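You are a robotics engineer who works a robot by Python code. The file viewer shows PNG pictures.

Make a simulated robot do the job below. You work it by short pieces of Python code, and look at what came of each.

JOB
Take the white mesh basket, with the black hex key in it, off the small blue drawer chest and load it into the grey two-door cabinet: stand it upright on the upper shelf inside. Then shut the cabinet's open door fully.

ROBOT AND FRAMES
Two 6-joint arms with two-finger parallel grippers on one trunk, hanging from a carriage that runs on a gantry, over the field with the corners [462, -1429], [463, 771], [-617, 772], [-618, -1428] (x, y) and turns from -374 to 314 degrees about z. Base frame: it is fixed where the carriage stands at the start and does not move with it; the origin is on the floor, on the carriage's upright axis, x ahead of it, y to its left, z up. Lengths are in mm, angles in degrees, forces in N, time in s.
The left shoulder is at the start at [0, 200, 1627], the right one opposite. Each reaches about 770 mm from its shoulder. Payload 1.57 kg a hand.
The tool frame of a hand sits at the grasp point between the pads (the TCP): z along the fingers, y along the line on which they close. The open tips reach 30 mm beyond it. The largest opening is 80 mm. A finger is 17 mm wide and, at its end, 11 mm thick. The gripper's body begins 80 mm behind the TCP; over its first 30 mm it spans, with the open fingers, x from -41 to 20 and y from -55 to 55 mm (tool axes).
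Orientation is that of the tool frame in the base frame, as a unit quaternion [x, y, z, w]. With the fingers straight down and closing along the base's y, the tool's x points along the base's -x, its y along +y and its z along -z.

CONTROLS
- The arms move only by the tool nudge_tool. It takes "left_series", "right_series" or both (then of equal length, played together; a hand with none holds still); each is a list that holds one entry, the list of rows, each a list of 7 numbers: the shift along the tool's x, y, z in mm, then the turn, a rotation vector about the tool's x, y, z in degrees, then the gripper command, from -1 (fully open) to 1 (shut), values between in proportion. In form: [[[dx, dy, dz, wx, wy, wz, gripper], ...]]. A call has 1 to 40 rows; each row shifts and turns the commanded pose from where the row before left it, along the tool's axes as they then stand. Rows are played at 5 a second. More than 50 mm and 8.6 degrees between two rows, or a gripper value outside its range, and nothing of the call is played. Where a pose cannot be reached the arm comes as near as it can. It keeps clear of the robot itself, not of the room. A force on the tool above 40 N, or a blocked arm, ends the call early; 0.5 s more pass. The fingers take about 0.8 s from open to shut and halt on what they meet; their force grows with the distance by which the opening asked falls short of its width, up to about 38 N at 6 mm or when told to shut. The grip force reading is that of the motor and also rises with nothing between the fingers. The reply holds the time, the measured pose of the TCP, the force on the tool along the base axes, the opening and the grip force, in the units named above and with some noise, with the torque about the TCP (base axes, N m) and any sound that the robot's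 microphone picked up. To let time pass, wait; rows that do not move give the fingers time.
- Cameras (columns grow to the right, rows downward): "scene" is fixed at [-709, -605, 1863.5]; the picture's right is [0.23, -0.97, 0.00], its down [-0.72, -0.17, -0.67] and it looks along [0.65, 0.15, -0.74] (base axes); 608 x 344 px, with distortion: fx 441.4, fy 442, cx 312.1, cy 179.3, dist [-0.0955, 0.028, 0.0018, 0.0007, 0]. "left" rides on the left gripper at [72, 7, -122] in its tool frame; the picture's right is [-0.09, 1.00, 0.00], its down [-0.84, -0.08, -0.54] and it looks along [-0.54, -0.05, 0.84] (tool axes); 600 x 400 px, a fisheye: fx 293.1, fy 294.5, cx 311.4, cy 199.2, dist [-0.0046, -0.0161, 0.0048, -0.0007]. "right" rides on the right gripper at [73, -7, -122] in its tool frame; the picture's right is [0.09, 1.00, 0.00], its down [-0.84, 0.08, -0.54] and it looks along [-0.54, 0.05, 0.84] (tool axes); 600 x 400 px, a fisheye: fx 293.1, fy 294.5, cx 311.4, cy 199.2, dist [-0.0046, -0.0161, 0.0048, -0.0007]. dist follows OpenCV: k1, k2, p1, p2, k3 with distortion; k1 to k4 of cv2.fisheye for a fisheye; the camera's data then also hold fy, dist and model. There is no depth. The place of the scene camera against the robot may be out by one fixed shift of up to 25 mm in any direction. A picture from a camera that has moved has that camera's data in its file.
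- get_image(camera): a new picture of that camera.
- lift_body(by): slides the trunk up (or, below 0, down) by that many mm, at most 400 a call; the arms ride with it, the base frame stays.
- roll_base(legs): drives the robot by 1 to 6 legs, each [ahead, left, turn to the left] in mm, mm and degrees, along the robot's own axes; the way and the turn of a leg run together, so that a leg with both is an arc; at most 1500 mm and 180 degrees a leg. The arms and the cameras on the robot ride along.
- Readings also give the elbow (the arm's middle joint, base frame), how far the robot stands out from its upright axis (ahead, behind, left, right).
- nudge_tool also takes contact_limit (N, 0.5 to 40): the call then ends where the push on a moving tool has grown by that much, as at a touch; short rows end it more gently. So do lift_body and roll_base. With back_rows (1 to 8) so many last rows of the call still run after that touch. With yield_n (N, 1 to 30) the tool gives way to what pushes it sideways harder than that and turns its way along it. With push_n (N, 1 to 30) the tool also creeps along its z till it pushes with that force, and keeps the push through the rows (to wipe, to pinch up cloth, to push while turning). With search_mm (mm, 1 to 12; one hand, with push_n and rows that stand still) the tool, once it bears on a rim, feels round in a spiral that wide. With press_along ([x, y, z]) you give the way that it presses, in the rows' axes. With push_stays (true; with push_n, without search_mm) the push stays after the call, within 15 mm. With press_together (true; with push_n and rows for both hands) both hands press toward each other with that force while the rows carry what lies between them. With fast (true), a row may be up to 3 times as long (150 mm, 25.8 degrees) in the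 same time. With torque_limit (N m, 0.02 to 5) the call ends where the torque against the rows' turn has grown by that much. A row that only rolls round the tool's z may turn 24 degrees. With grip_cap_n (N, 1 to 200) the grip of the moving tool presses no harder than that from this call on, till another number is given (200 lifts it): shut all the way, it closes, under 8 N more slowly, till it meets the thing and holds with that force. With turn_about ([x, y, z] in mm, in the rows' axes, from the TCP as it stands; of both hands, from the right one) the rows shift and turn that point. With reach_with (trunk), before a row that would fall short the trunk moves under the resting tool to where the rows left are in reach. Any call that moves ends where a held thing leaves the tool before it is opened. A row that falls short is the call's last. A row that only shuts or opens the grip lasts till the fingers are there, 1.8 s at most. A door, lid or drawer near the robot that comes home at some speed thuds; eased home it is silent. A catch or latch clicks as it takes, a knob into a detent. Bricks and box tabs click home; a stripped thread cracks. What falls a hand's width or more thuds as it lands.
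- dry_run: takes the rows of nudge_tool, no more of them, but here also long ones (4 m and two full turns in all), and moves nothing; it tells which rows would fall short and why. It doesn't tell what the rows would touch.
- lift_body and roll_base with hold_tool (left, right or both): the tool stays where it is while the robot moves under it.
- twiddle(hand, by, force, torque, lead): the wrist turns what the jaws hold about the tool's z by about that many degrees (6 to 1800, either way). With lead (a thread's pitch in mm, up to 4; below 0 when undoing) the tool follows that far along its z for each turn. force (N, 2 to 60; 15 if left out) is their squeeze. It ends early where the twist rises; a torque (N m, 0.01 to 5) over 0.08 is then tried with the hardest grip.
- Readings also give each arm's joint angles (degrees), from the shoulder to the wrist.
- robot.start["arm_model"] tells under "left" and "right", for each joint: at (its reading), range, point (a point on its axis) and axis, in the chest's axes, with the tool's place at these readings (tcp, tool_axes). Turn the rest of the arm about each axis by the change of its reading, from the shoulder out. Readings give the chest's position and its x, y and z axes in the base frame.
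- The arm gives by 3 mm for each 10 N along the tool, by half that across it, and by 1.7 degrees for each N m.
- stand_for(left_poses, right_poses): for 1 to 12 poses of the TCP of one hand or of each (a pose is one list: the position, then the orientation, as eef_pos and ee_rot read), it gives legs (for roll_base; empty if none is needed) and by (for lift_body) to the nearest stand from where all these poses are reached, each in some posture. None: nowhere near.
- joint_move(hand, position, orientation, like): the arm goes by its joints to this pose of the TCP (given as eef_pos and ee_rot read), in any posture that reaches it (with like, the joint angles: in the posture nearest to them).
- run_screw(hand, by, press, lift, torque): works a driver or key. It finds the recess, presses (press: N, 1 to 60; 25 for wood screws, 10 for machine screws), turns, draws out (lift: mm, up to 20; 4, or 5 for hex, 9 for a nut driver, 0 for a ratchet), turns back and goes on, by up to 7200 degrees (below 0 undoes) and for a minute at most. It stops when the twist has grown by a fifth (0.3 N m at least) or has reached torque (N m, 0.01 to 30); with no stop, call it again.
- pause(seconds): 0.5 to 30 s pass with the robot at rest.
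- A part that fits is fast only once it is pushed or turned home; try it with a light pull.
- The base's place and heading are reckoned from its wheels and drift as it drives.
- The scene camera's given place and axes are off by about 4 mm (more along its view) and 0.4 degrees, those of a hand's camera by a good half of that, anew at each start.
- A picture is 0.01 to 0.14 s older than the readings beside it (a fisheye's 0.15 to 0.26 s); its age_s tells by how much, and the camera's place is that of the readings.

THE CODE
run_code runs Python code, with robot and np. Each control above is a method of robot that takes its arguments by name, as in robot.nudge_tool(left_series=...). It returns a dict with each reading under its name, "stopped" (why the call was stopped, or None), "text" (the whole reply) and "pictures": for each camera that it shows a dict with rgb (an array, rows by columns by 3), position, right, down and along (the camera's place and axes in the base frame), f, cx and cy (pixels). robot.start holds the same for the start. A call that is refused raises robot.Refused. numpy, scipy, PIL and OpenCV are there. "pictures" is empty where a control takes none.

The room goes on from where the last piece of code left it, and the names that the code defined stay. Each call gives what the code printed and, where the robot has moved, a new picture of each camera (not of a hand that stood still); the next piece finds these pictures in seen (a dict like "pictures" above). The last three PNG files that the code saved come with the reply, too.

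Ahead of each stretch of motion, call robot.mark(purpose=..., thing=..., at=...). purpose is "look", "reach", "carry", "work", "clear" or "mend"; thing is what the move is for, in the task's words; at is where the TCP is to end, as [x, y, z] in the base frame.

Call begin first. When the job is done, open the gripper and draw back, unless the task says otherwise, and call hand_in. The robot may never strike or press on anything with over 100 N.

Request:
begin()

```text
The code runs in /workdir/runs/start0.
clock: 0.0
left_eef_pos: [271.6, -43.8, 998.8]
left_ee_rot: [0.0, 1.0, 0.0, 0.0]
left_wrist_force: [0.2, -0.6, 0.2]
left_torque: [-0.02, 0.0, -0.04]
left_finger_gap: 80.0
left_grip_force: 0.0
left_joint angles: [-41.8, 34.2, 0.0, 18.5, 0.0, -52.6, 41.9]
left_elbow: [147.6, 66.1, 1395.3]
right_eef_pos: [174.0, -212.4, 934.9]
right_ee_rot: [0.0, 1.0, 0.0, 0.0]
right_wrist_force: [-0.4, -0.3, -0.5]
right_torque: [0.01, 0.01, -0.02]
right_finger_gap: 79.7
right_grip_force: 0.1
right_joint angles: [4.3, -6.1, 0.0, 61.1, 0.0, -55.0, -4.3]
right_elbow: [1.4, -200.8, 1322.1]
trunk travel left (down, up): [-626.0, 10.0]
robot x, y, heading: [1.6, -3.5, -0.2]
stands out: [323.0, 94.0, 289.0, 268.0]
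chest position: [-0.1, 0.4, 1626.7]
chest axes: [[1.0, 0.0, 0.0], [0.0, 1.0, 0.0], [0.0, 0.0, 1.0]]
at 0 s; pictures: scene, right, left
```

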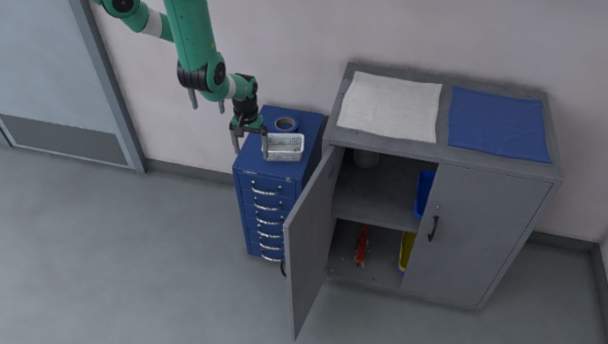

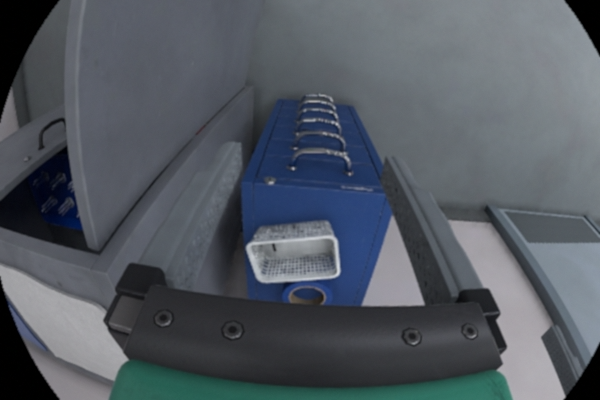

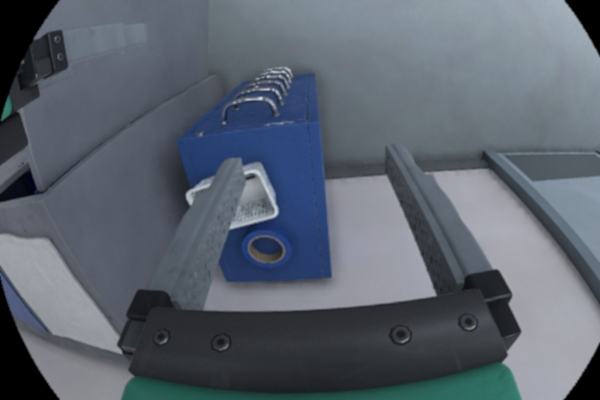

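```python
import cv2, json
from PIL import Image
S=robot.start
print(S.keys())
for k,v in S['pictures'].items():
    print(k,{a:b for a,b in v.items() if a!='rgb'})
print(S['arm_model'])
def up(pic,name,box=None,s=3):
    im=Image.fromarray(pic['rgb'])
    if box: im=im.crop(box)
    im=im.resize((im.width*s,im.height*s),Image.BICUBIC); im.save(name)
P0=S['pictures']
up(P0['scene'],'a.png',(200,40,600,344),4)
up(P0['right'],'b.png',None,3)
up(P0['left'],'c.png',None,3)
```

```text
dict_keys(['stopped', 'text', 'clock', 'left_eef_pos', 'left_ee_rot', 'left_wrist_force', 'left_torque', 'left_finger_gap', 'left_grip_force', 'left_joint angles', 'left_elbow', 'right_eef_pos', 'right_ee_rot', 'right_wrist_force', 'right_torque', 'right_finger_gap', 'right_grip_force', 'right_joint angles', 'right_elbow', 'trunk travel left (down, up)', 'robot x, y, heading', 'stands out', 'chest position', 'chest axes', 'pictures', 'arm_model'])
scene {'position': array([-709. , -605. , 1863.5]), 'right': array([ 0.2263, -0.9741,  0.    ]), 'down': array([-0.722 , -0.1677, -0.6713]), 'along': array([ 0.6539,  0.1519, -0.7412]), 'f': 441.4, 'cx': 312.1, 'cy': 179.3, 'fy': 442.0, 'dist': array([-0.0955,  0.028 ,  0.0018,  0.0007,  0.    ]), 'model': 'radial', 'age_s': 0.034}
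right {'position': array([ 102.6, -220.2, 1056.2]), 'right': array([-9.280e-02,  9.956e-01, -8.000e-04]), 'down': array([0.8362, 0.0783, 0.5428]), 'along': array([ 0.5404,  0.0498, -0.8399]), 'f': 293.1, 'cx': 311.4, 'cy': 199.2, 'fy': 294.5, 'dist': array([-0.0046, -0.0161,  0.0048, -0.0007]), 'model': 'fisheye', 'age_s': 0.193}
left {'position': array([ 198.1,  -37.2, 1123.3]), 'right': array([9.090e-02, 9.959e-01, 4.000e-04]), 'down': array([ 0.8362, -0.0766,  0.543 ]), 'along': array([ 0.5408, -0.049 , -0.8397]), 'f': 293.1, 'cx': 311.4, 'cy': 199.2, 'fy': 294.5, 'dist': array([-0.0046, -0.0161,  0.0048, -0.0007]), 'model': 'fisheye', 'age_s': 0.245}
{'left': {'at': [-41.85, 34.16, 0.0, 18.46, 0.0, -52.61, 41.85], 'range': [[-107.0, 107.0], [-66.0, 124.0], [0.0, 0.0], [2.0, 147.0], [-164.0, 164.0], [-55.0, 115.0], [-172.0, 172.0]], 'point': [[0.0, 199.6, 95.2], [0.0, 199.6, 0.0], [38.0, 165.5, -75.2], [147.3, 67.7, -231.9], [176.7, 41.3, -304.1], [271.3, -43.4, -401.2], [271.3, -43.4, -471.2]], 'axis': [[0.0, 0.0, 1.0], [-0.6672, -0.7449, 0.0], [0.0, 0.0, 0.0], [-0.6672, -0.7449, 0.0], [-0.5919, 0.5301, 0.6072], [-0.6672, -0.7449, 0.0], [-0.0001, 0.0, 1.0]], 'slides': [False, False, False, False, False, False, False], 'tcp': [271.3, -43.4, -626.2], 'tool_axes': [[-1.0, 0.0, -0.0001], [0.0, 1.0, 0.0], [0.0001, 0.0, -1.0]]}, 'right': {'at': [4.34, -6.06, 0.0, 61.07, 0.01, -55.0, -4.35], 'range': [[-107.0, 107.0], [-66.0, 124.0], [0.0, 0.0], [2.0, 147.0], [-164.0, 164.0], [-55.0, 115.0], [-172.0, 172.0]], 'point': [[0.0, -199.6, 95.2], [0.0, -199.6, 0.0], [-9.6, -198.8, -90.3], [1.3, -199.7, -304.7], [43.6, -202.9, -375.2], [174.2, -212.8, -466.9], [174.2, -212.8, -536.9]], 'axis': [[0.0, 0.0, -1.0], [-0.0757, -0.9971, 0.0], [0.0, 0.0, 0.0], [-0.0757, -0.9971, 0.0], [0.8169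, -0.062, -0.5734], [-0.0758, -0.9971, -0.0002], [0.0002, 0.0002, -1.0]], 'slides': [False, False, False, False, False, False, False], 'tcp': [174.3, -212.8, -691.9], 'tool_axes': [[-1.0, 0.0, -0.0002], [0.0, 1.0, 0.0002], [0.0002, 0.0002, -1.0]]}}
at 0 s; pictures: a.png, b.png, c.png
```

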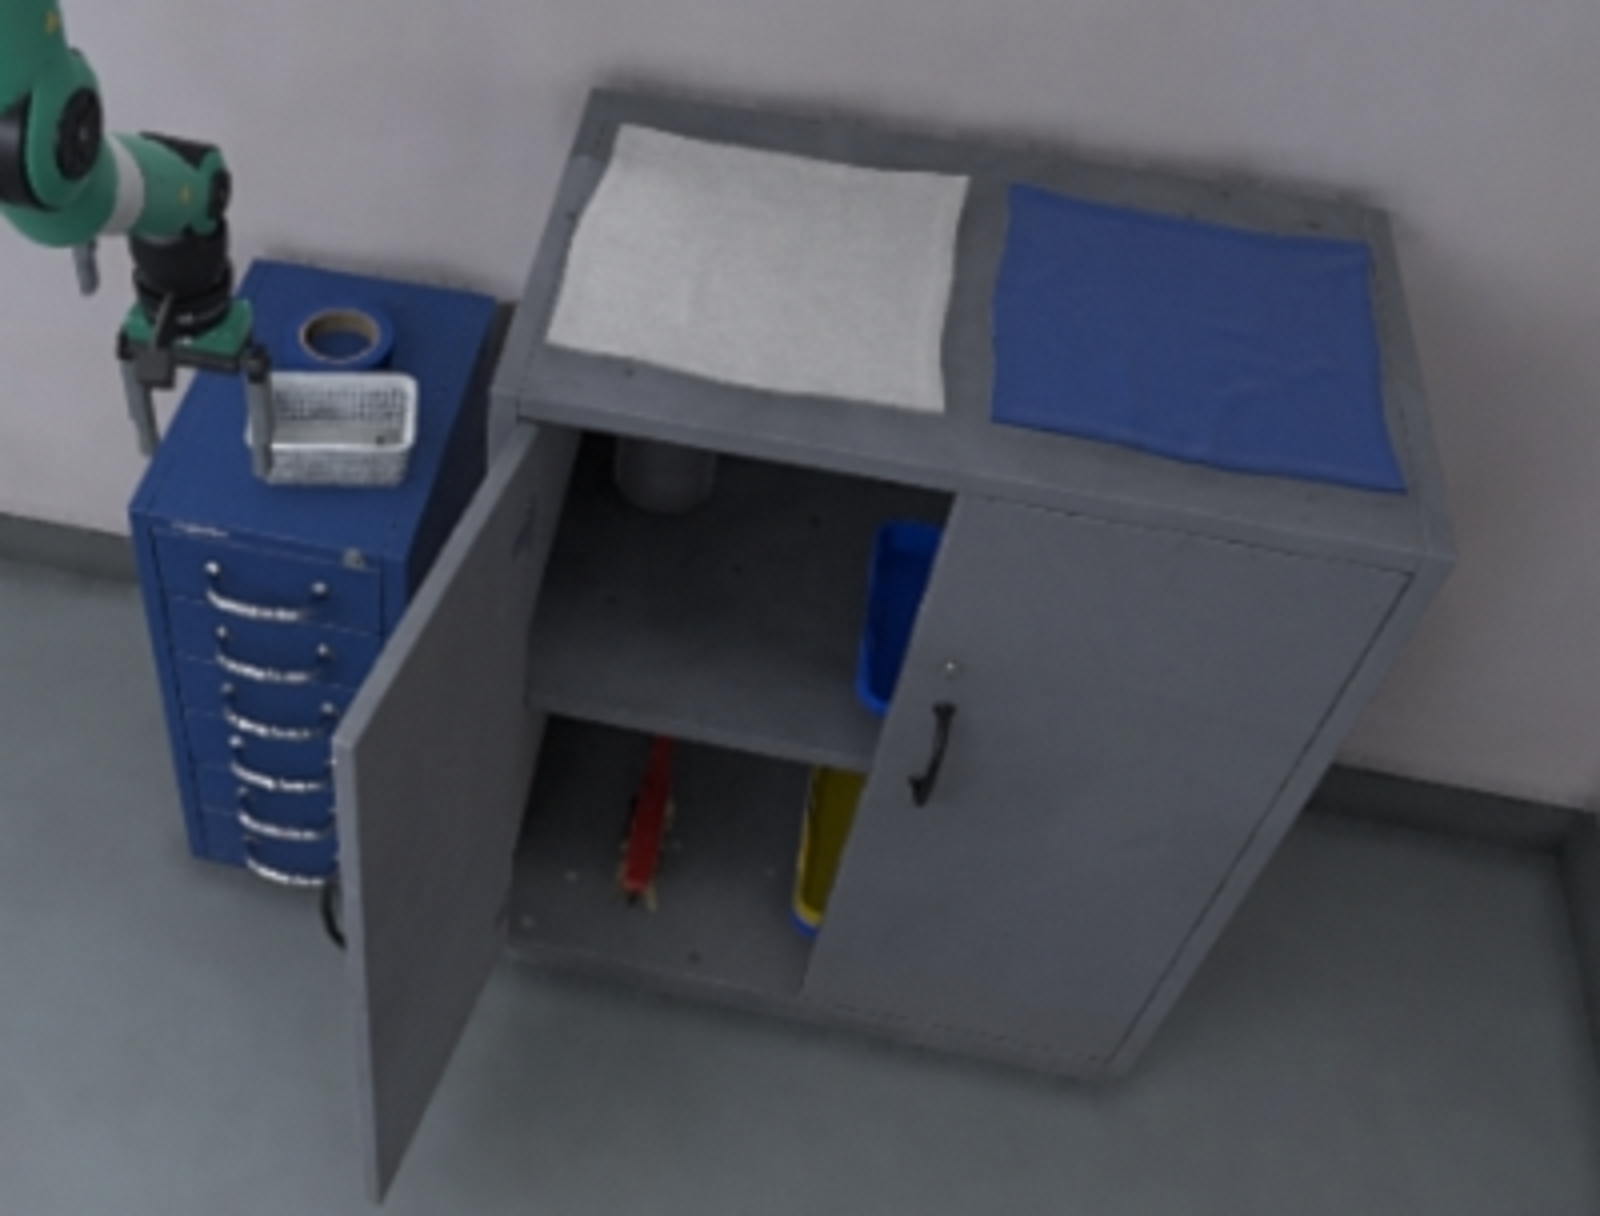

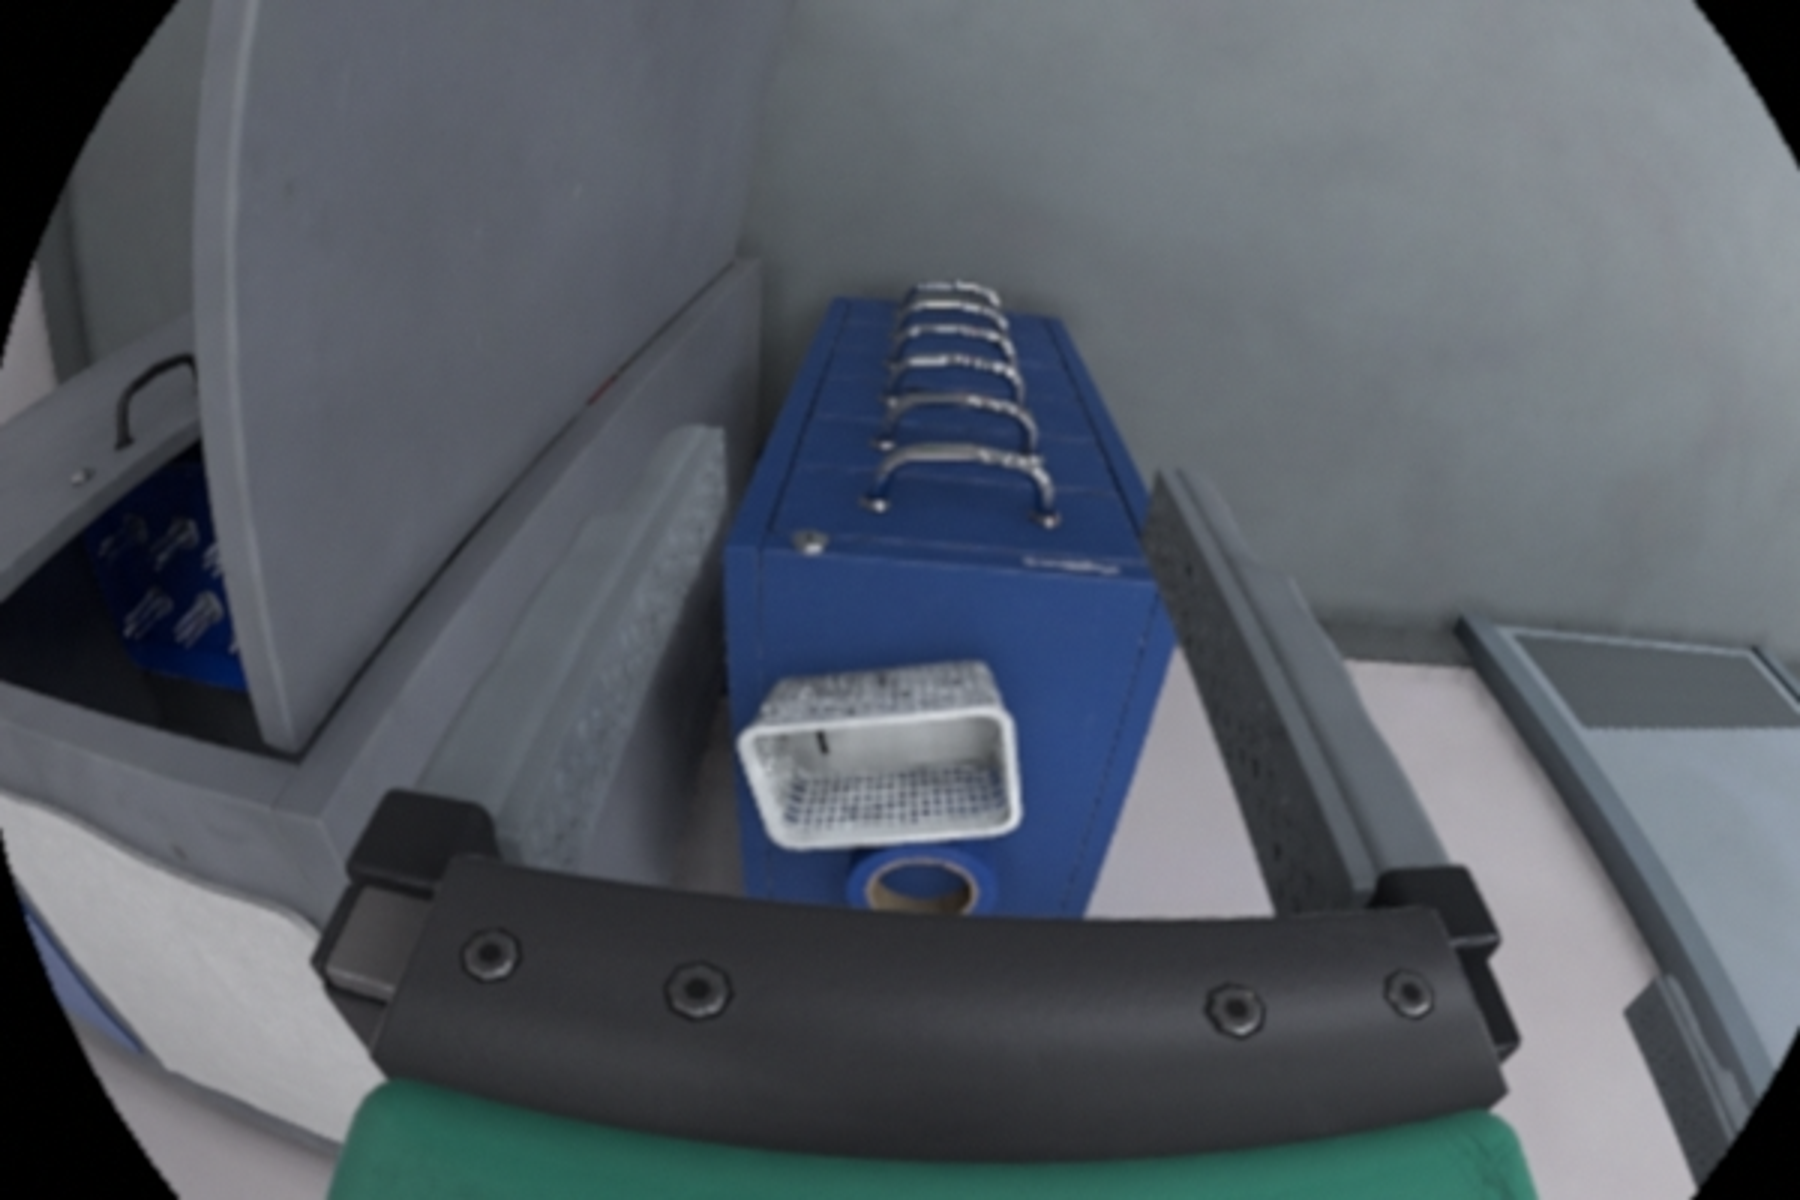

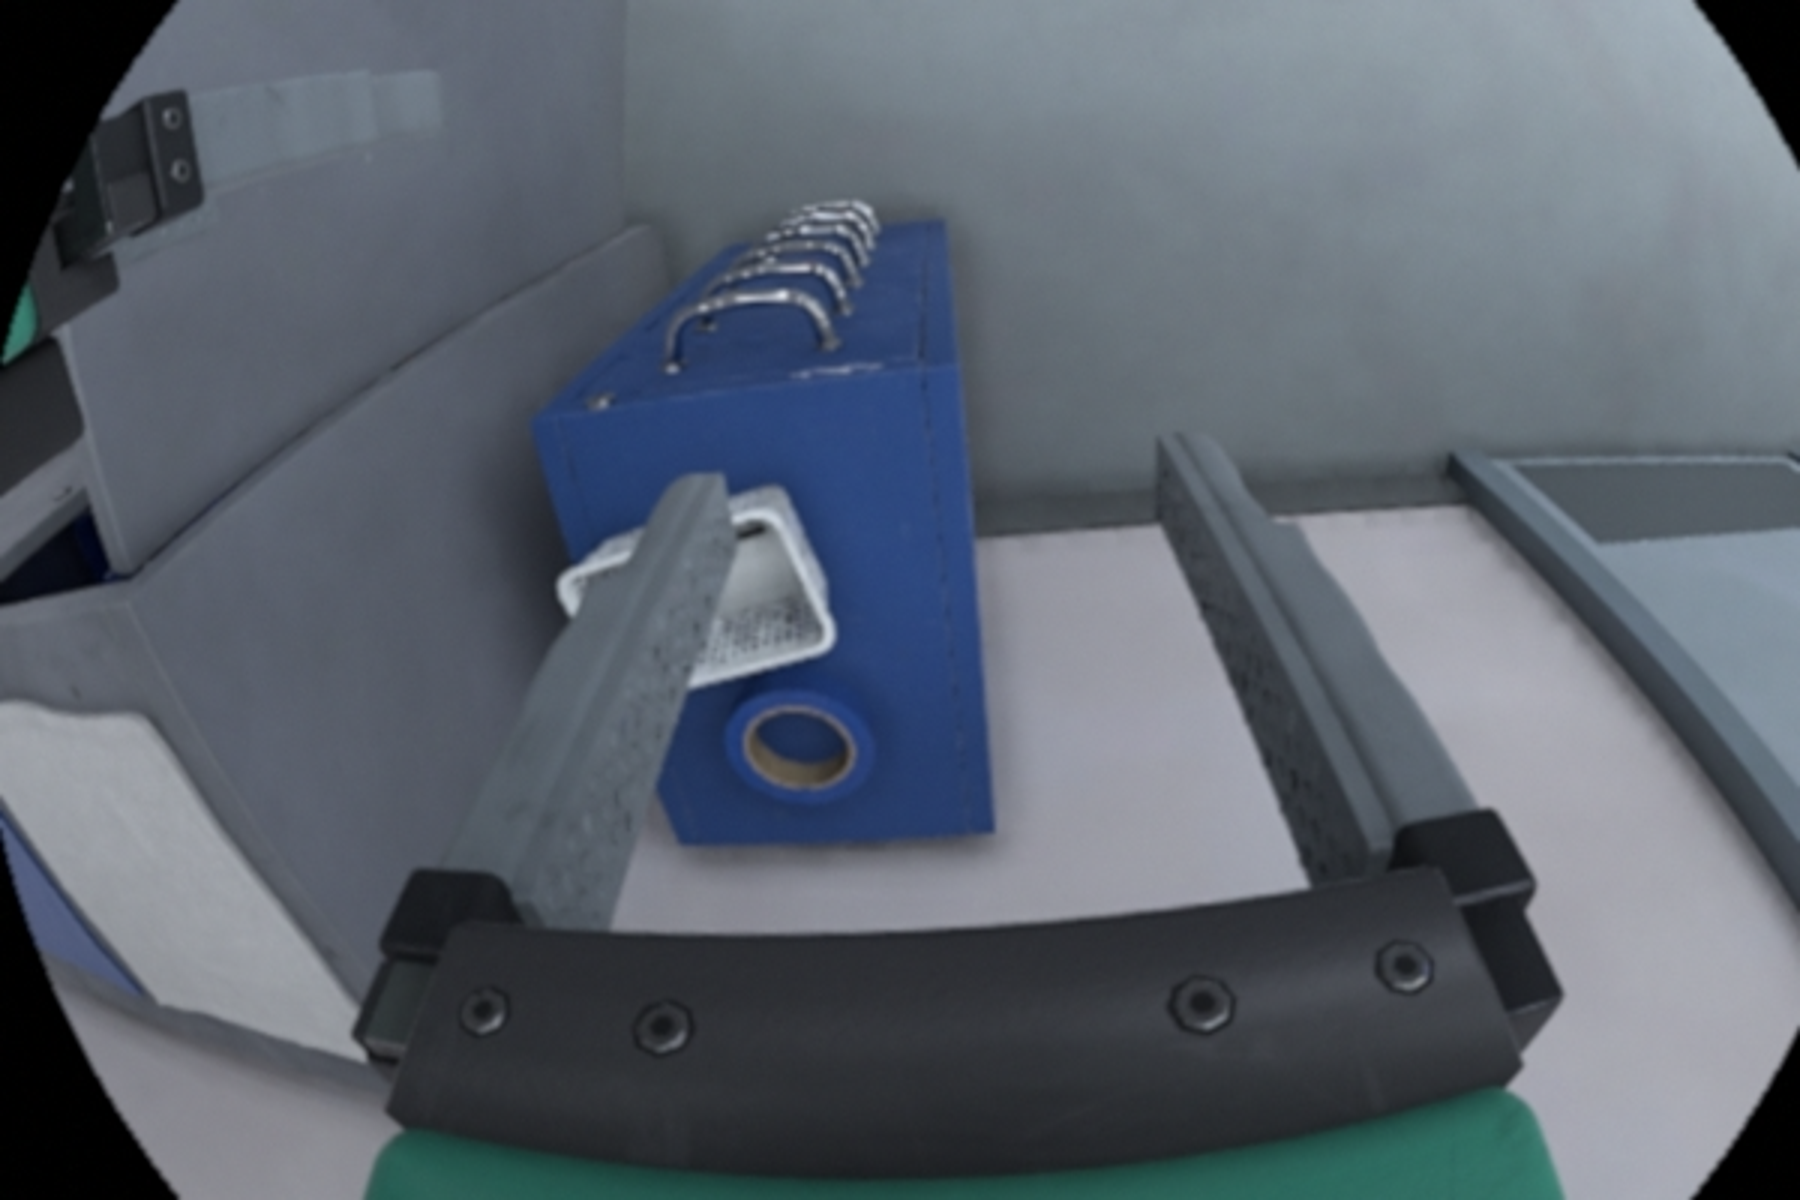

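```python
from scipy.spatial.transform import Rotation as R, Slerp
np.set_printoptions(precision=1,suppress=True,linewidth=160)
def Kof(p): return np.array([[p['f'],0,p['cx']],[0,p['fy'],p['cy']],[0,0,1.]])
def ray(p,u,v):
    pt=np.array([[[u,v]]],float)
    if p['model']=='fisheye':
        x=(u-p['cx'])/p['f']; y=(v-p['cy'])/p['fy']; td=np.hypot(x,y); k=p['dist']; t=td
        for i in range(50): t=td/(1+k[0]*t**2+k[1]*t**4+k[2]*t**6+k[3]*t**8)
        c=np.array([x/td*np.sin(t),y/td*np.sin(t),np.cos(t)])
    else:
        n=cv2.undistortPoints(pt,Kof(p),np.array(p['dist']))[0,0]; c=np.array([n[0],n[1],1])
    d=c[0]*np.array(p['right'])+c[1]*np.array(p['down'])+c[2]*np.array(p['along'])
    return np.array(p['position'],float),d/np.linalg.norm(d)
def proj(p,X):
    X=np.atleast_2d(np.array(X,float))-p['position']
    c=np.stack([X@p['right'],X@p['down'],X@p['along']],1)
    if p['model']=='fisheye':
        r=np.hypot(c[:,0],c[:,1]); t=np.arctan2(r,c[:,2]); k=p['dist']
        td=t*(1+k[0]*t**2+k[1]*t**4+k[2]*t**6+k[3]*t**8)
        return np.stack([p['cx']+p['f']*td*c[:,0]/r,p['cy']+p['fy']*td*c[:,1]/r],1)
    return cv2.projectPoints(c,np.zeros(3),np.zeros(3),Kof(p),np.array(p['dist']))[0][:,0]
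def tri(*rs):
    A=np.zeros((3,3));b=np.zeros(3)
    for o,d in rs:
        M=np.eye(3)-np.outer(d,d);A+=M;b+=M@o
    X=np.linalg.solve(A,b)
    return X,[round(float(np.linalg.norm(np.cross(X-o,d))),1) for o,d in rs]
def hit(r,ax,val):
    o,d=r; return o+d*(val-o[ax])/d[ax]
def ru(p,U,V,s,x0=0,y0=0): return ray(p,(U+.5)/s-.5+x0,(V+.5)/s-.5+y0)
sc=lambda U,V: ru(P0['scene'],U,V,4,200,40)
rr=lambda U,V: ru(P0['right'],U,V,3)
ll=lambda U,V: ru(P0['left'],U,V,3)
print('chest FL top',tri(sc(131,511),rr(1160,583),ll(958,366)))
print('chest FR top',tri(sc(404,562),rr(725,546),ll(533,417)))
print('chest BL top',tri(sc(254,260),ll(994,832)))
print('chest BR top',tri(sc(497,298),ll(680,843)))
print('lock',tri(sc(353,558),rr(809,543),ll(600,402)))
print('handle L',tri(sc(212,570),rr(1048,520),ll(831,345)))
print('handle R',tri(sc(320,590),rr(877,505),ll(673,368)))
print('chest FL bottom',tri(sc(193,857),rr(1060,319),ll(945,220)))
print('cab FL top',tri(sc(493,390),rr(322,820),ll(130,600)))
print('door hinge top',tri(sc(527,423),rr(290,752),ll(120,572)))
print('cab lock',tri(sc(950,667),rr(80,476)))
print('cab handle top',tri(sc(945,708),rr(123,443)))
print('tape',tri(sc(340,335),rr(922,890),ll(800,747)))
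print('basket BL',tri(sc(258,374),rr(1015,828),ll(830,648)))
print('basket FL',tri(sc(250,445),rr(1005,708),ll(780,510)))
print('basket FR',tri(sc(410,450),rr(743,735),ll(560,577)))
print('basket BR',tri(sc(414,378),rr(780,845)))
for n,q in dict(cabFRbot=(1120,1078),cabFLbot=(503,958),doorbot=(380,1204)).items(): print(n,hit(sc(*q),2,0))
```

```text
chest FL top (array([361.6, -46.2, 626.5]), [11.7, 17.0, 8.7])
chest FR top (array([ 355.4, -312.7,  633.2]), [5.4, 5.5, 4.4])
chest BL top (array([756.5, -39. , 631.9]), [6.3, 6.3])
chest BR top (array([ 759.5, -315.3,  626.6]), [5.7, 5.7])
lock (array([ 352.8, -264.5,  629.5]), [5.3, 6.7, 4.0])
handle L (array([ 351. , -121.8,  579.2]), [5.1, 7.4, 3.9])
handle R (array([ 352.6, -229.5,  576.4]), [4.4, 6.3, 3.5])
chest FL bottom (array([355.3, -41.8,  37.3]), [4.5, 7.2, 3.1])
cab FL top (array([ 311. , -402.4,  904.3]), [8.1, 5.3, 3.3])
door hinge top (array([ 305.5, -431.4,  882.1]), [6.3, 5.0, 1.5])
cab lock (array([ 301.9, -809.3,  683.2]), [4.4, 4.4])
cab handle top (array([ 303.4, -816.7,  625.8]), [4.4, 4.4])
tape (array([ 627.4, -177.7,  650.4]), [11.0, 7.8, 4.4])
basket BL (array([ 504.9, -130.4,  695.7]), [9.4, 8.4, 2.1])
basket FL (array([ 414.4, -148.3,  688.4]), [9.1, 8.0, 4.8])
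basket FR (array([ 445.3, -296.6,  688.4]), [6.8, 4.0, 4.7])
basket BR (array([ 539.6, -278.7,  692.7]), [7.3, 7.3])
cabFRbot [  330.5 -1149.4     0. ]
cabFLbot [ 327.8 -428.7    0. ]
doorbot [   4.2 -361.6    0. ]
at 0 s; pictures: none, as the robot has not moved
```

```python
def avg(cam,n=6):
    ps=[robot.get_image(camera=cam)['pictures'][cam] for i in range(n)]
    p=dict(ps[-1]); p['rgb']=np.mean([q['rgb'].astype(float) for q in ps],0).round().astype(np.uint8)
    for k in ('position','right','down','along'): p[k]=np.mean([q[k] for q in ps],0)
    return p
A0={c:avg(c) for c in ('scene','right','left')}
for c in A0: print(c,A0[c]['position'],A0[c]['along']*1000)
up(A0['scene'],'a.png',(220,90,340,190),10)
up(A0['right'],'b.png',(230,205,360,315),10)
up(A0['left'],'c.png',(170,150,300,260),10)
```

```text
scene [-709.  -605.  1863.5] [ 653.9  151.9 -741.2]
right [ 102.6 -220.2 1056.2] [ 540.4   49.8 -839.9]
left [ 198.1  -37.2 1123.3] [ 540.8  -49.  -839.7]
at 0 s; pictures: a.png, b.png, c.png
```

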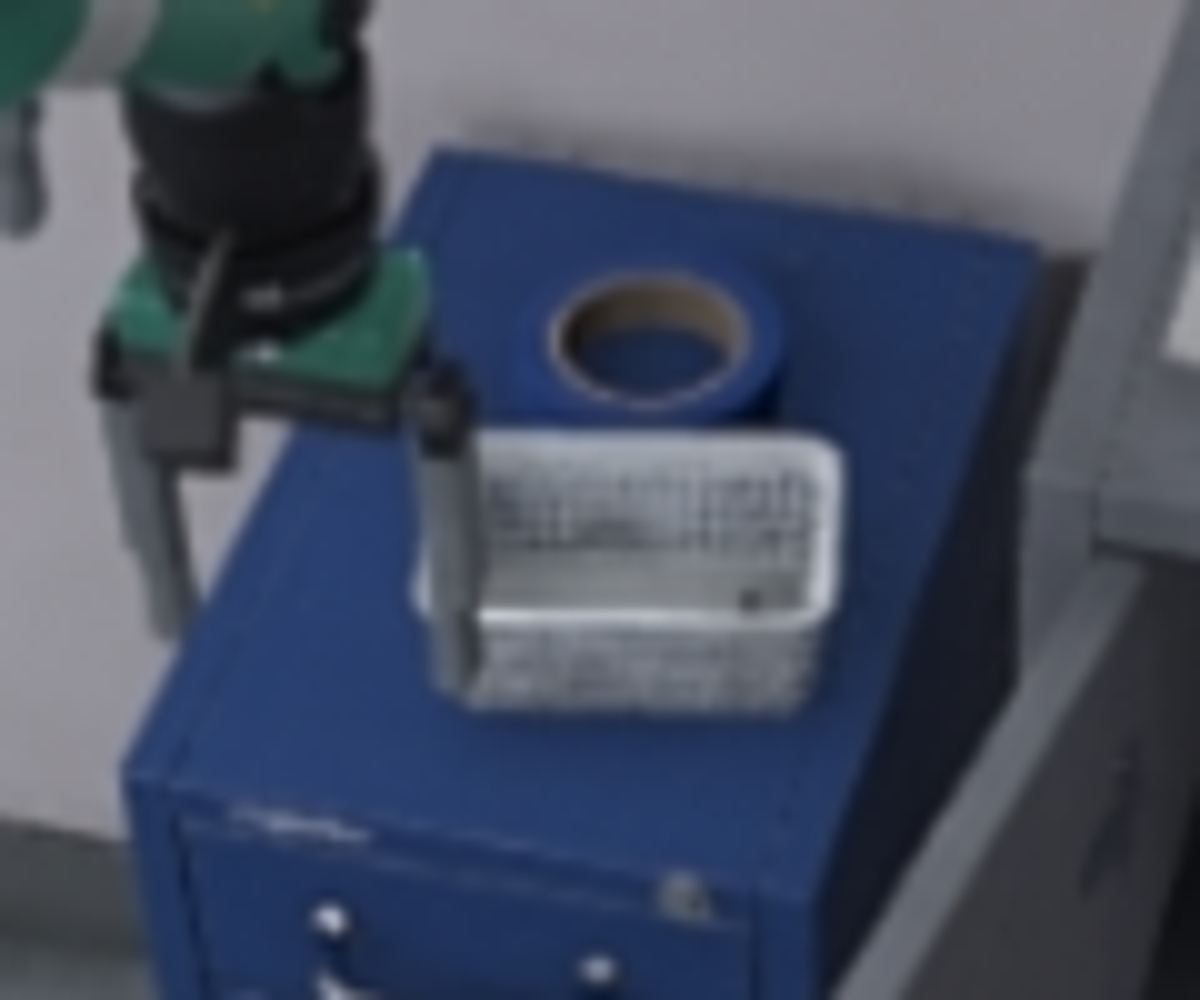

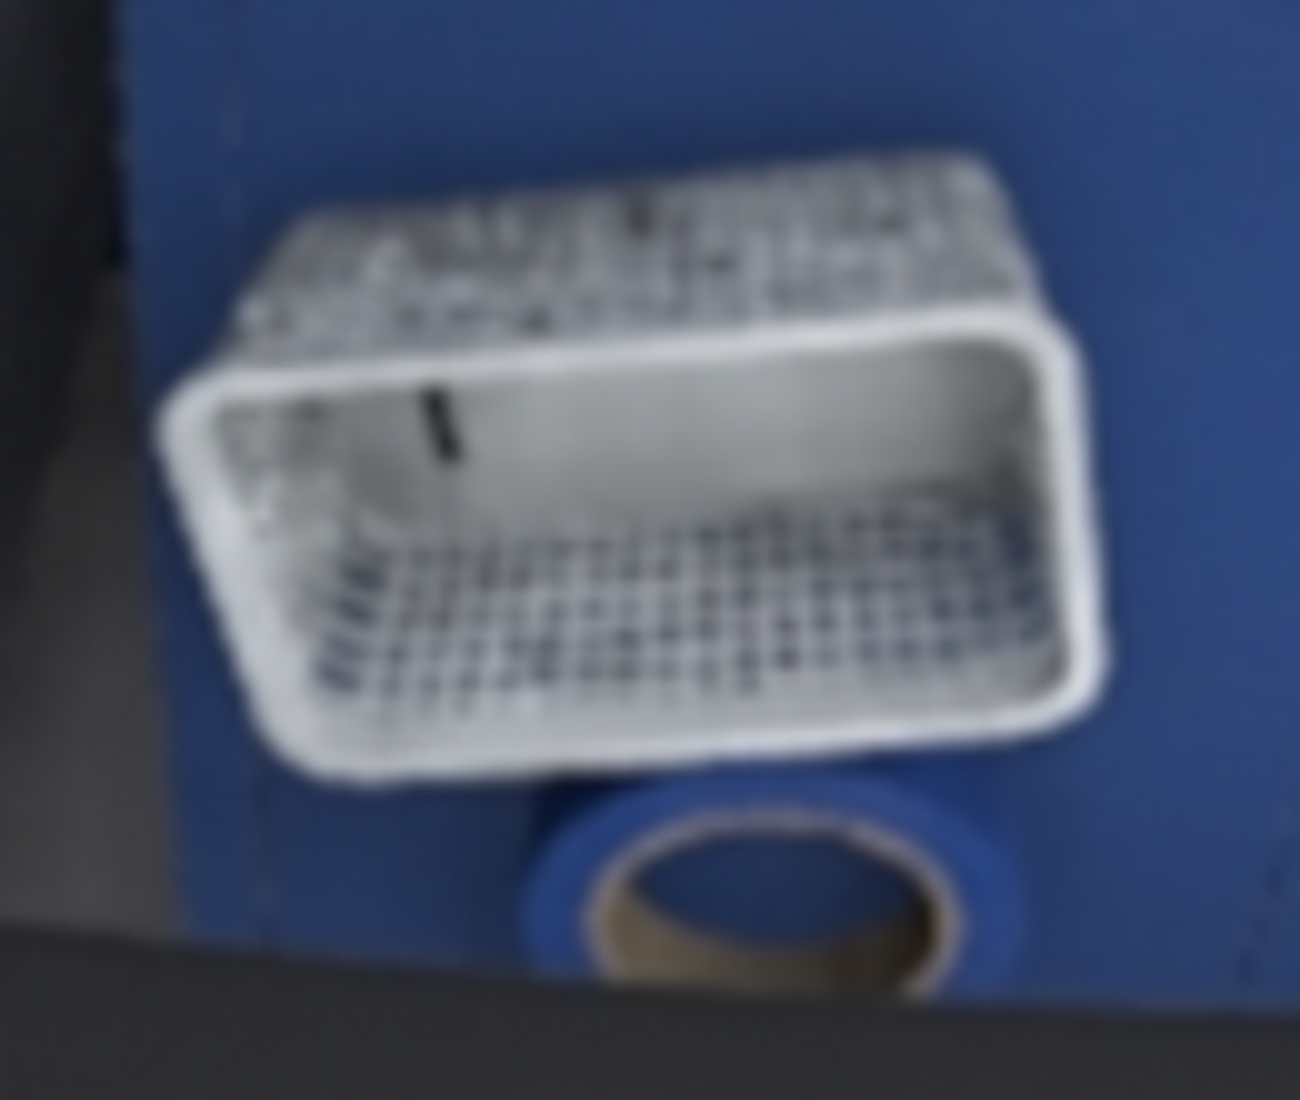

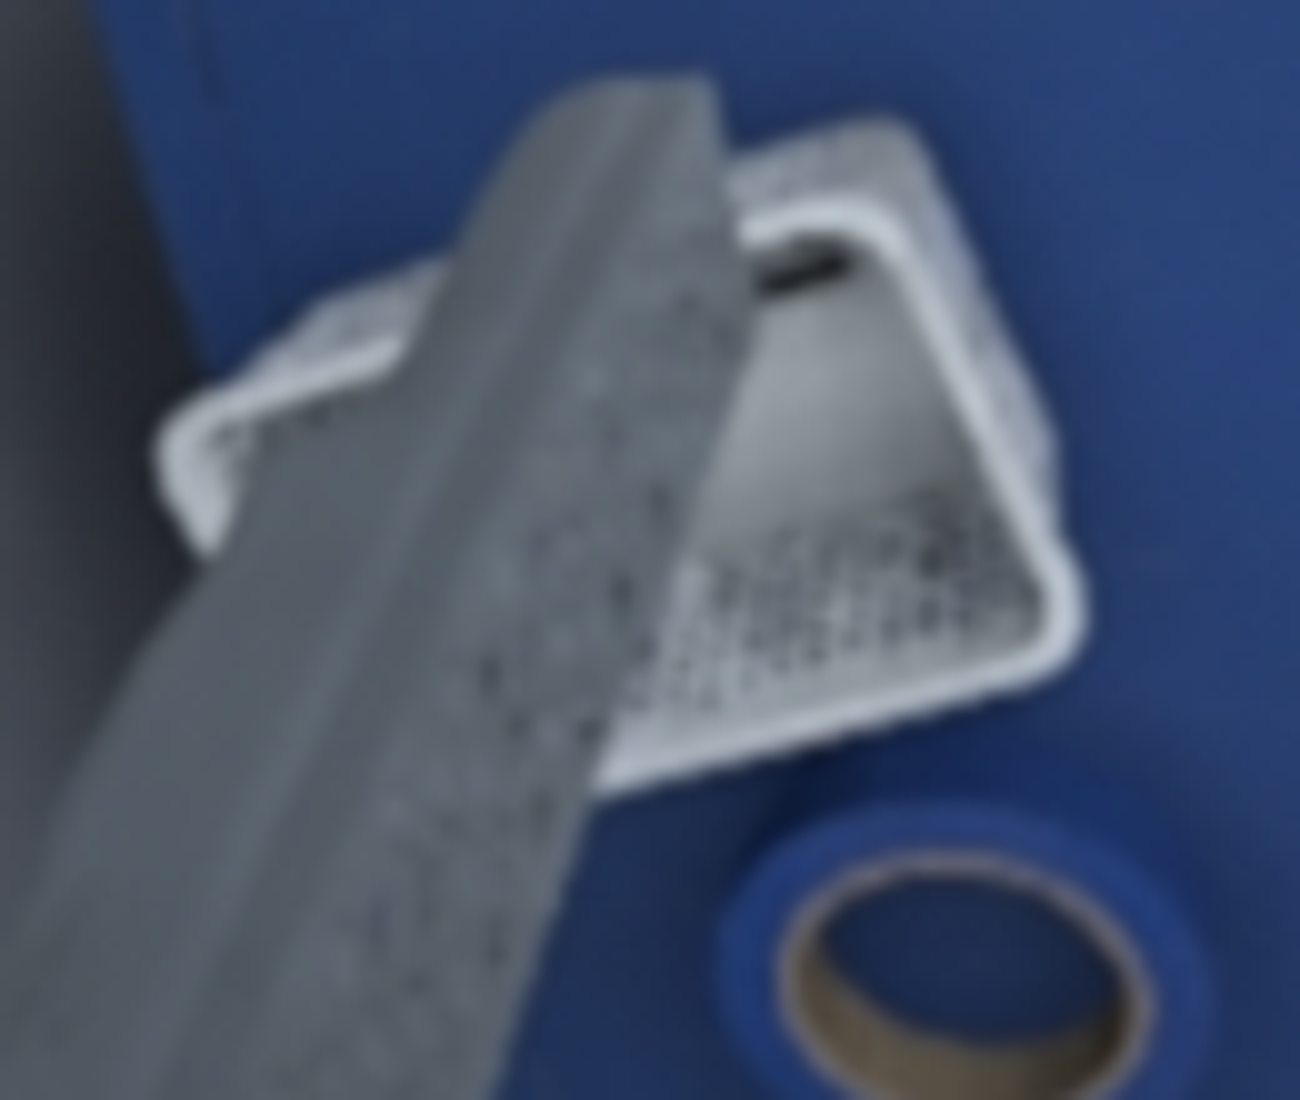

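```python
from scipy.optimize import least_squares
def px(U,V,s,x0=0,y0=0): return ((U+.5)/s-.5+x0,(V+.5)/s-.5+y0)
s4=lambda U,V:('scene',px(U,V,4,200,40)); s10=lambda U,V:('scene',px(U,V,10,220,90))
r3=lambda U,V:('right',px(U,V,3)); l3=lambda U,V:('left',px(U,V,3))
r10=lambda U,V:('right',px(U,V,10,230,205)); l10=lambda U,V:('left',px(U,V,10,170,150))
obs={'cFL':[s10(122,770),l3(958,366)],'cFR':[s10(812,900),r3(725,546),l3(533,417)],'cBL':[s10(436,148),l3(994,832)],'cBR':[s10(1042,243),l3(680,843)],
'lock':[s10(682,895),r3(809,543),l3(600,402)],'hL':[s10(330,920),r3(1048,520),l3(831,345)],'hR':[s10(598,970),r3(877,505),l3(673,368)],
'cFLb':[s4(193,857),r3(1060,319),l3(945,220)],'cabFL':[s10(1030,475),r3(322,820),l3(130,600)],
'tape':[s10(650,338),r10(772,920),l10(965,988)]}
known=[((165.5,-166.9,904.9),s10(168,637)),((165.5,-257.9,904.9),s10(458,694)),((263.1,-89.3,968.8),s10(15,237))]
def adj(p,dp,dr):
    q=dict(p); Rm=R.from_rotvec(np.radians(dr)); q['position']=p['position']+dp
    for k in('right','down','along'): q[k]=Rm.apply(p[k])
    return q
names=list(obs)
def cams(x): return {'scene':adj(A0['scene'],x[0:3],x[3:6]),'right':adj(A0['right'],x[6:9],x[9:12]),'left':adj(A0['left'],x[12:15],x[15:18])}
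def res(x):
    C=cams(x); r=[x[0:3]/14,x[3:6]/.3,x[6:9]/2,x[9:12]/.2,x[12:15]/2,x[15:18]/.2]
    for i,n in enumerate(names):
        X=x[18+3*i:21+3*i]
        for c,uv in obs[n]: r.append((proj(C[c],X)[0]-uv)/.7)
    for X,(c,uv) in known: r.append((proj(C[c],X)[0]-uv)/.8)
    return np.concatenate(r)
x0=np.concatenate([np.zeros(18)]+[tri(*[ray(A0[c],*uv) for c,uv in obs[n]])[0] for n in names])
sol=least_squares(res,x0,loss='soft_l1'); x=sol.x
print(np.round(x[:18],2).tolist(), np.abs(sol.fun).max())
for i,n in enumerate(names): print(n,x[18+3*i:21+3*i])
C0=cams(x); XB=x[:18].copy()
sc=lambda U,V: ru(C0['scene'],U,V,4,200,40)
rr=lambda U,V: ru(C0['right'],U,V,3)
ll=lambda U,V: ru(C0['left'],U,V,3)
print('door hinge top',tri(sc(527,423),rr(290,752),ll(120,572)))
print('cab lock',tri(sc(950,667),rr(80,476)))
print('cab handle top',tri(sc(945,708),rr(123,443)))
print('cab FL bottom',tri(sc(503,958),rr(755,258),ll(650,224)))
for n,q in dict(cabFRbot=(1120,1078),cabFLbot=(503,958),doorbot=(380,1204)).items(): print(n,hit(sc(*q),2,0))
g=A0['scene'].copy(); g['rgb']=(255*(g['rgb']/255.)**0.6).astype(np.uint8)
up(g,'a.png',(270,120,460,344),6)
```

```text
[-9.98, -0.9, -9.5, -0.37, 0.0, 0.08, -0.56, 0.86, -0.03, 0.09, 0.03, 0.04, -0.17, -0.52, -0.82, 0.01, 0.05, -0.06] 1.2365334677766153
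cFL [360.3 -39.1 617.8]
cFR [ 359.3 -317.7  616.5]
cBL [769.9 -39.3 609.3]
cBR [ 762.8 -320.   613.4]
lock [ 357.5 -268.9  610.1]
hL [ 356.5 -121.8  556.9]
hR [ 356.9 -232.4  557.1]
cFLb [361.9 -39.6  -4. ]
cabFL [ 309.9 -405.6  898.1]
tape [ 629.4 -179.7  639.8]
door hinge top (array([ 304.8, -436.4,  874.4]), [2.6, 2.7, 3.0])
cab lock (array([ 301.9, -818.5,  671.3]), [0.6, 0.6])
cab handle top (array([ 303.9, -826.6,  612.5]), [0.3, 0.3])
cab FL bottom (array([ 322.3, -430.3,  -31.1]), [10.1, 7.4, 5.5])
cabFRbot [  317.9 -1159.      0. ]
cabFLbot [ 311.6 -441.1    0. ]
doorbot [ -10.4 -374.9    0. ]
at 0 s; pictures: a.png
```

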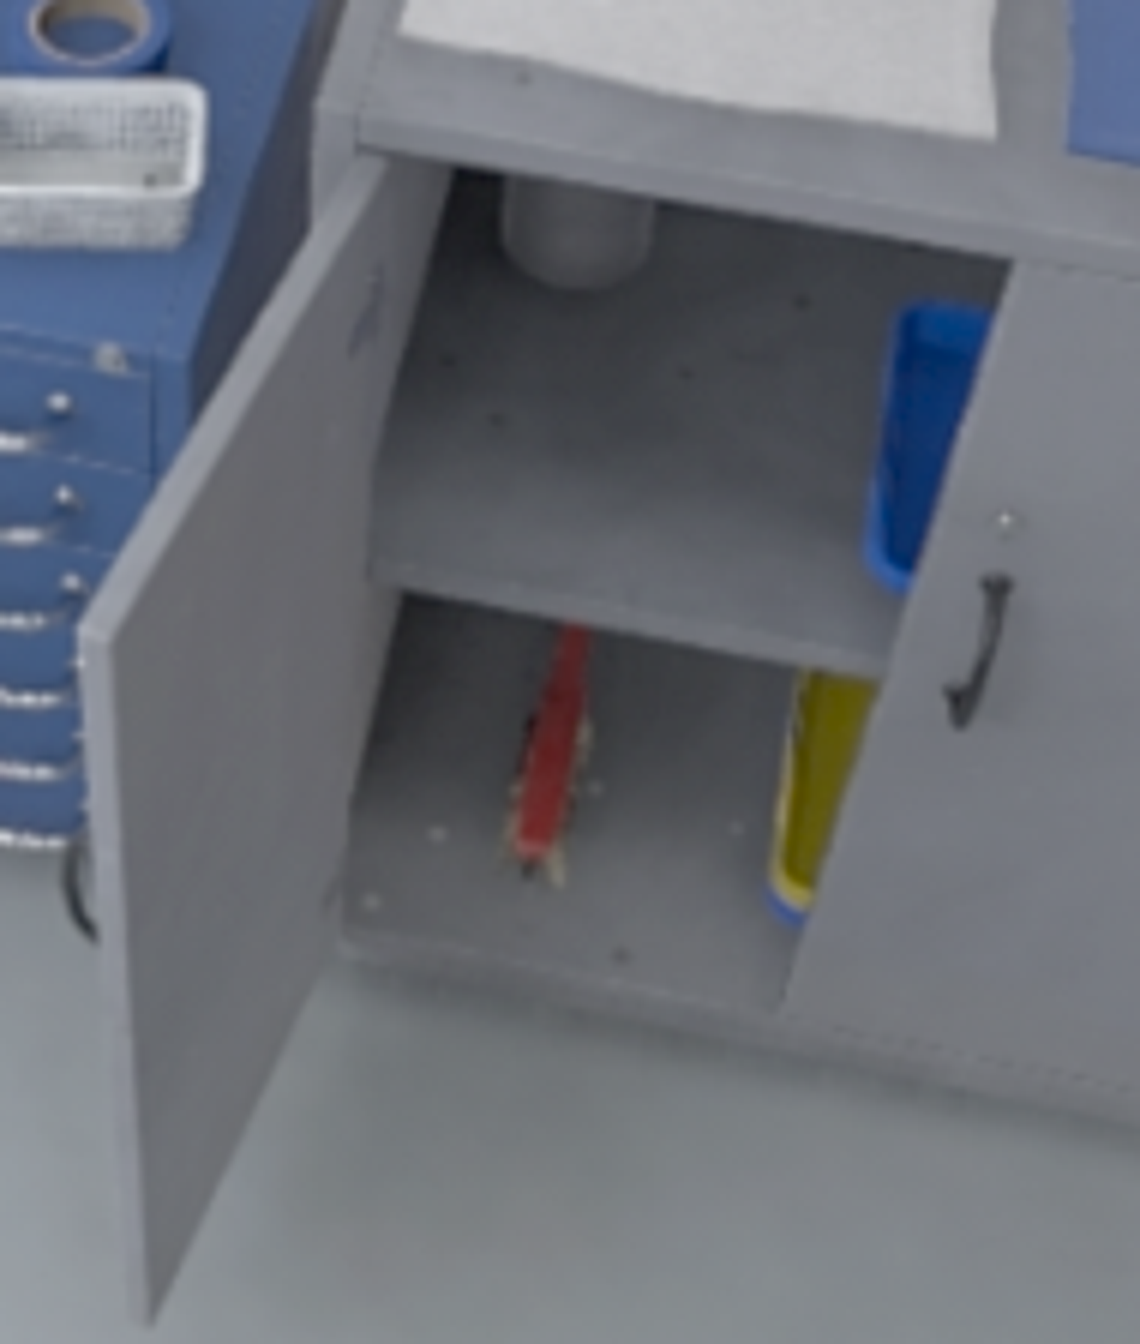

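```python
s6=lambda U,V: ru(C0['scene'],U,V,6,270,120)
for n,q in dict(FL=(493,390),FR=(1452,558),BR=(1388,213),BL=(592,90)).items(): print('cab top',n,hit(sc(*q),2,898))
print('door free top outer',hit(s6(80,630),2,872),'inner',hit(s6(108,640),2,872),'hinge inner',hit(s6(385,160),2,872),'hinge outer',hit(s6(358,155),2,872))
print('right door top-left',hit(s6(1013,262),0,308),'bottom-left',hit(s6(782,1010),0,308),'top right',hit(sc(1412,572),0,308))
for xs in (310,330,345): print('shelf front top edge',xs,hit(s6(372,562),0,xs),hit(s6(888,655),0,xs),'under',hit(s6(400,590),0,xs),hit(s6(880,678),0,xs))
print('bottom edge',hit(s6(345,930),0,308))
for zs in (440,460): print('can',hit(s6(575,290),2,zs),hit(s6(505,235),2,zs),hit(s6(650,240),2,zs),'bin',hit(s6(868,560),2,zs+70),hit(s6(900,310),2,zs+70),hit(s6(900,592),2,zs+70))
print('door bottom',hit(s6(150,1325),0,-40))
print('handle right door',hit(s6(997,582),0,306),hit(s6(955,695),0,306))
# basket fit
def rrect(cx,cy,a,L,W,r,z,n=12):
    pts=[]
    for k,(sx,sy) in enumerate([(1,1),(-1,1),(-1,-1),(1,-1)]):
        for t in np.linspace(k*np.pi/2,(k+1)*np.pi/2,n): pts.append([sx*(W/2-r)+r*np.cos(t),sy*(L/2-r)+r*np.sin(t)])
    pts=np.array(pts+[pts[0]]); d=np.r_[0,np.cumsum(np.linalg.norm(np.diff(pts,axis=0),axis=1))]; s=np.linspace(0,d[-1],1500)
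    pts=np.stack([np.interp(s,d,pts[:,0]),np.interp(s,d,pts[:,1])],1)
    c,s_=np.cos(np.radians(a)),np.sin(np.radians(a))
    return np.stack([cx+c*pts[:,0]-s_*pts[:,1],cy+s_*pts[:,0]+c*pts[:,1],np.full(len(pts),z)],1)
rim=[r10(*q) for q in [(300,378),(500,360),(700,340),(900,322),(1062,400),(1075,520),(1088,640),(1000,722),(800,738),(600,752),(400,768),(182,440),(220,560),(270,690),(1040,340),(1070,700),(195,395)]]+\
[l10(*q) for q in [(250,397),(370,357),(780,222),(920,300),(1000,460),(1060,600),(1000,672),(850,712),(650,768),(175,460),(200,520),(860,218)]]+\
[s10(*q) for q in [(520,438),(650,440),(780,442),(833,490),(825,580),(750,620),(620,618),(510,617)]]
def rs(x):
    P=rrect(*x); return [np.min(np.linalg.norm(proj(C0[c],P)-uv,axis=1)) for c,uv in rim]
so=least_squares(rs,[478,-213,12,160,100,14,680],diff_step=1e-3); print(so.x,np.round(so.fun,1))
BK=so.x
for q in [(310,212),(640,180),(970,150)]: print('bottom front',hit(ray(C0['right'],*r10(*q)[1]),2,616))
for q in [(430,390),(452,460)]: print('key',hit(ray(C0['right'],*r10(*q)[1]),2,620))
for q in [(760,287),(848,262)]: print('key',hit(ray(C0['left'],*l10(*q)[1]),2,620))
for q in [(900,120),(1055,440)]: print('bottom left',hit(ray(C0['left'],*l10(*q)[1]),2,616))
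```

```text
cab top FL [ 307.8 -407.4  898. ]
cab top FR [  301.3 -1150.6   898. ]
cab top BR [  745.2 -1159.9   898. ]
cab top BL [ 751.5 -409.8  898. ]
door free top outer [ -35.6 -370.2  872. ] inner [ -38.1 -384.1  872. ] hinge inner [ 301.6 -445.2  872. ] hinge outer [ 302.  -430.3  872. ]
right door top-left [ 308.  -779.8  868.4] bottom-left [ 308.  -783.6   65.1] top right [  308.  -1132.6   870. ]
shelf front top edge 310 [ 310.  -450.7  511.8] [ 310.  -778.8  515.4] under [ 310.  -470.   488.2] [ 310.  -778.4  490.6]
shelf front top edge 330 [ 330.  -447.6  485.7] [ 330.  -782.2  489.4] under [ 330.  -467.4  461.7] [ 330.  -781.7  464.1]
shelf front top edge 345 [ 345.  -445.4  466.2] [ 345.  -784.7  469.9] under [ 345.  -465.4  441.8] [ 345.  -784.3  444.2]
bottom edge [ 308.  -448.4   51.4]
can [ 647.6 -538.   440. ] [ 691.8 -478.2  440. ] [ 712.4 -585.4  440. ] bin [ 386.8 -761.4  510. ] [ 614.7 -766.6  510. ] [ 365.6 -783.4  510. ]
can [ 628.3 -539.   460. ] [ 671.9 -480.   460. ] [ 692.1 -585.7  460. ] bin [ 370.3 -759.   530. ] [ 594.8 -764.2  530. ] [ 349.4 -780.8  530. ]
door bottom [ -40.  -384.5   79.5]
handle right door [ 306.  -826.5  609.6] [ 306.  -825.4  492.8]
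[ 478.6 -215.3   12.6  154.9  101.2   14.1  679. ] [0.1 0.1 0.2 0.1 0.2 0.3 0.4 0.2 0.  0.2 0.1 0.3 0.1 0.2 0.2 0.3 0.3 0.1 0.2 0.3 0.5 0.1 0.3 0.1 0.1 0.2 0.1 0.2 0.3 0.1 0.2 0.3 0.3 0.2 0.2 0.2 0.2]
bottom front [ 454.3 -284.1  616. ]
bottom front [ 440.1 -221.   616. ]
bottom front [ 427.3 -159.8  616. ]
key [ 493.7 -259.8  620. ]
key [ 512.3 -255.1  620. ]
key [ 459.8 -193.   620. ]
key [ 456.1 -174.1  620. ]
bottom left [ 428.6 -159.2  616. ]
bottom left [ 503.  -140.2  616. ]
at 0 s; pictures: none, as the robot has not moved
```

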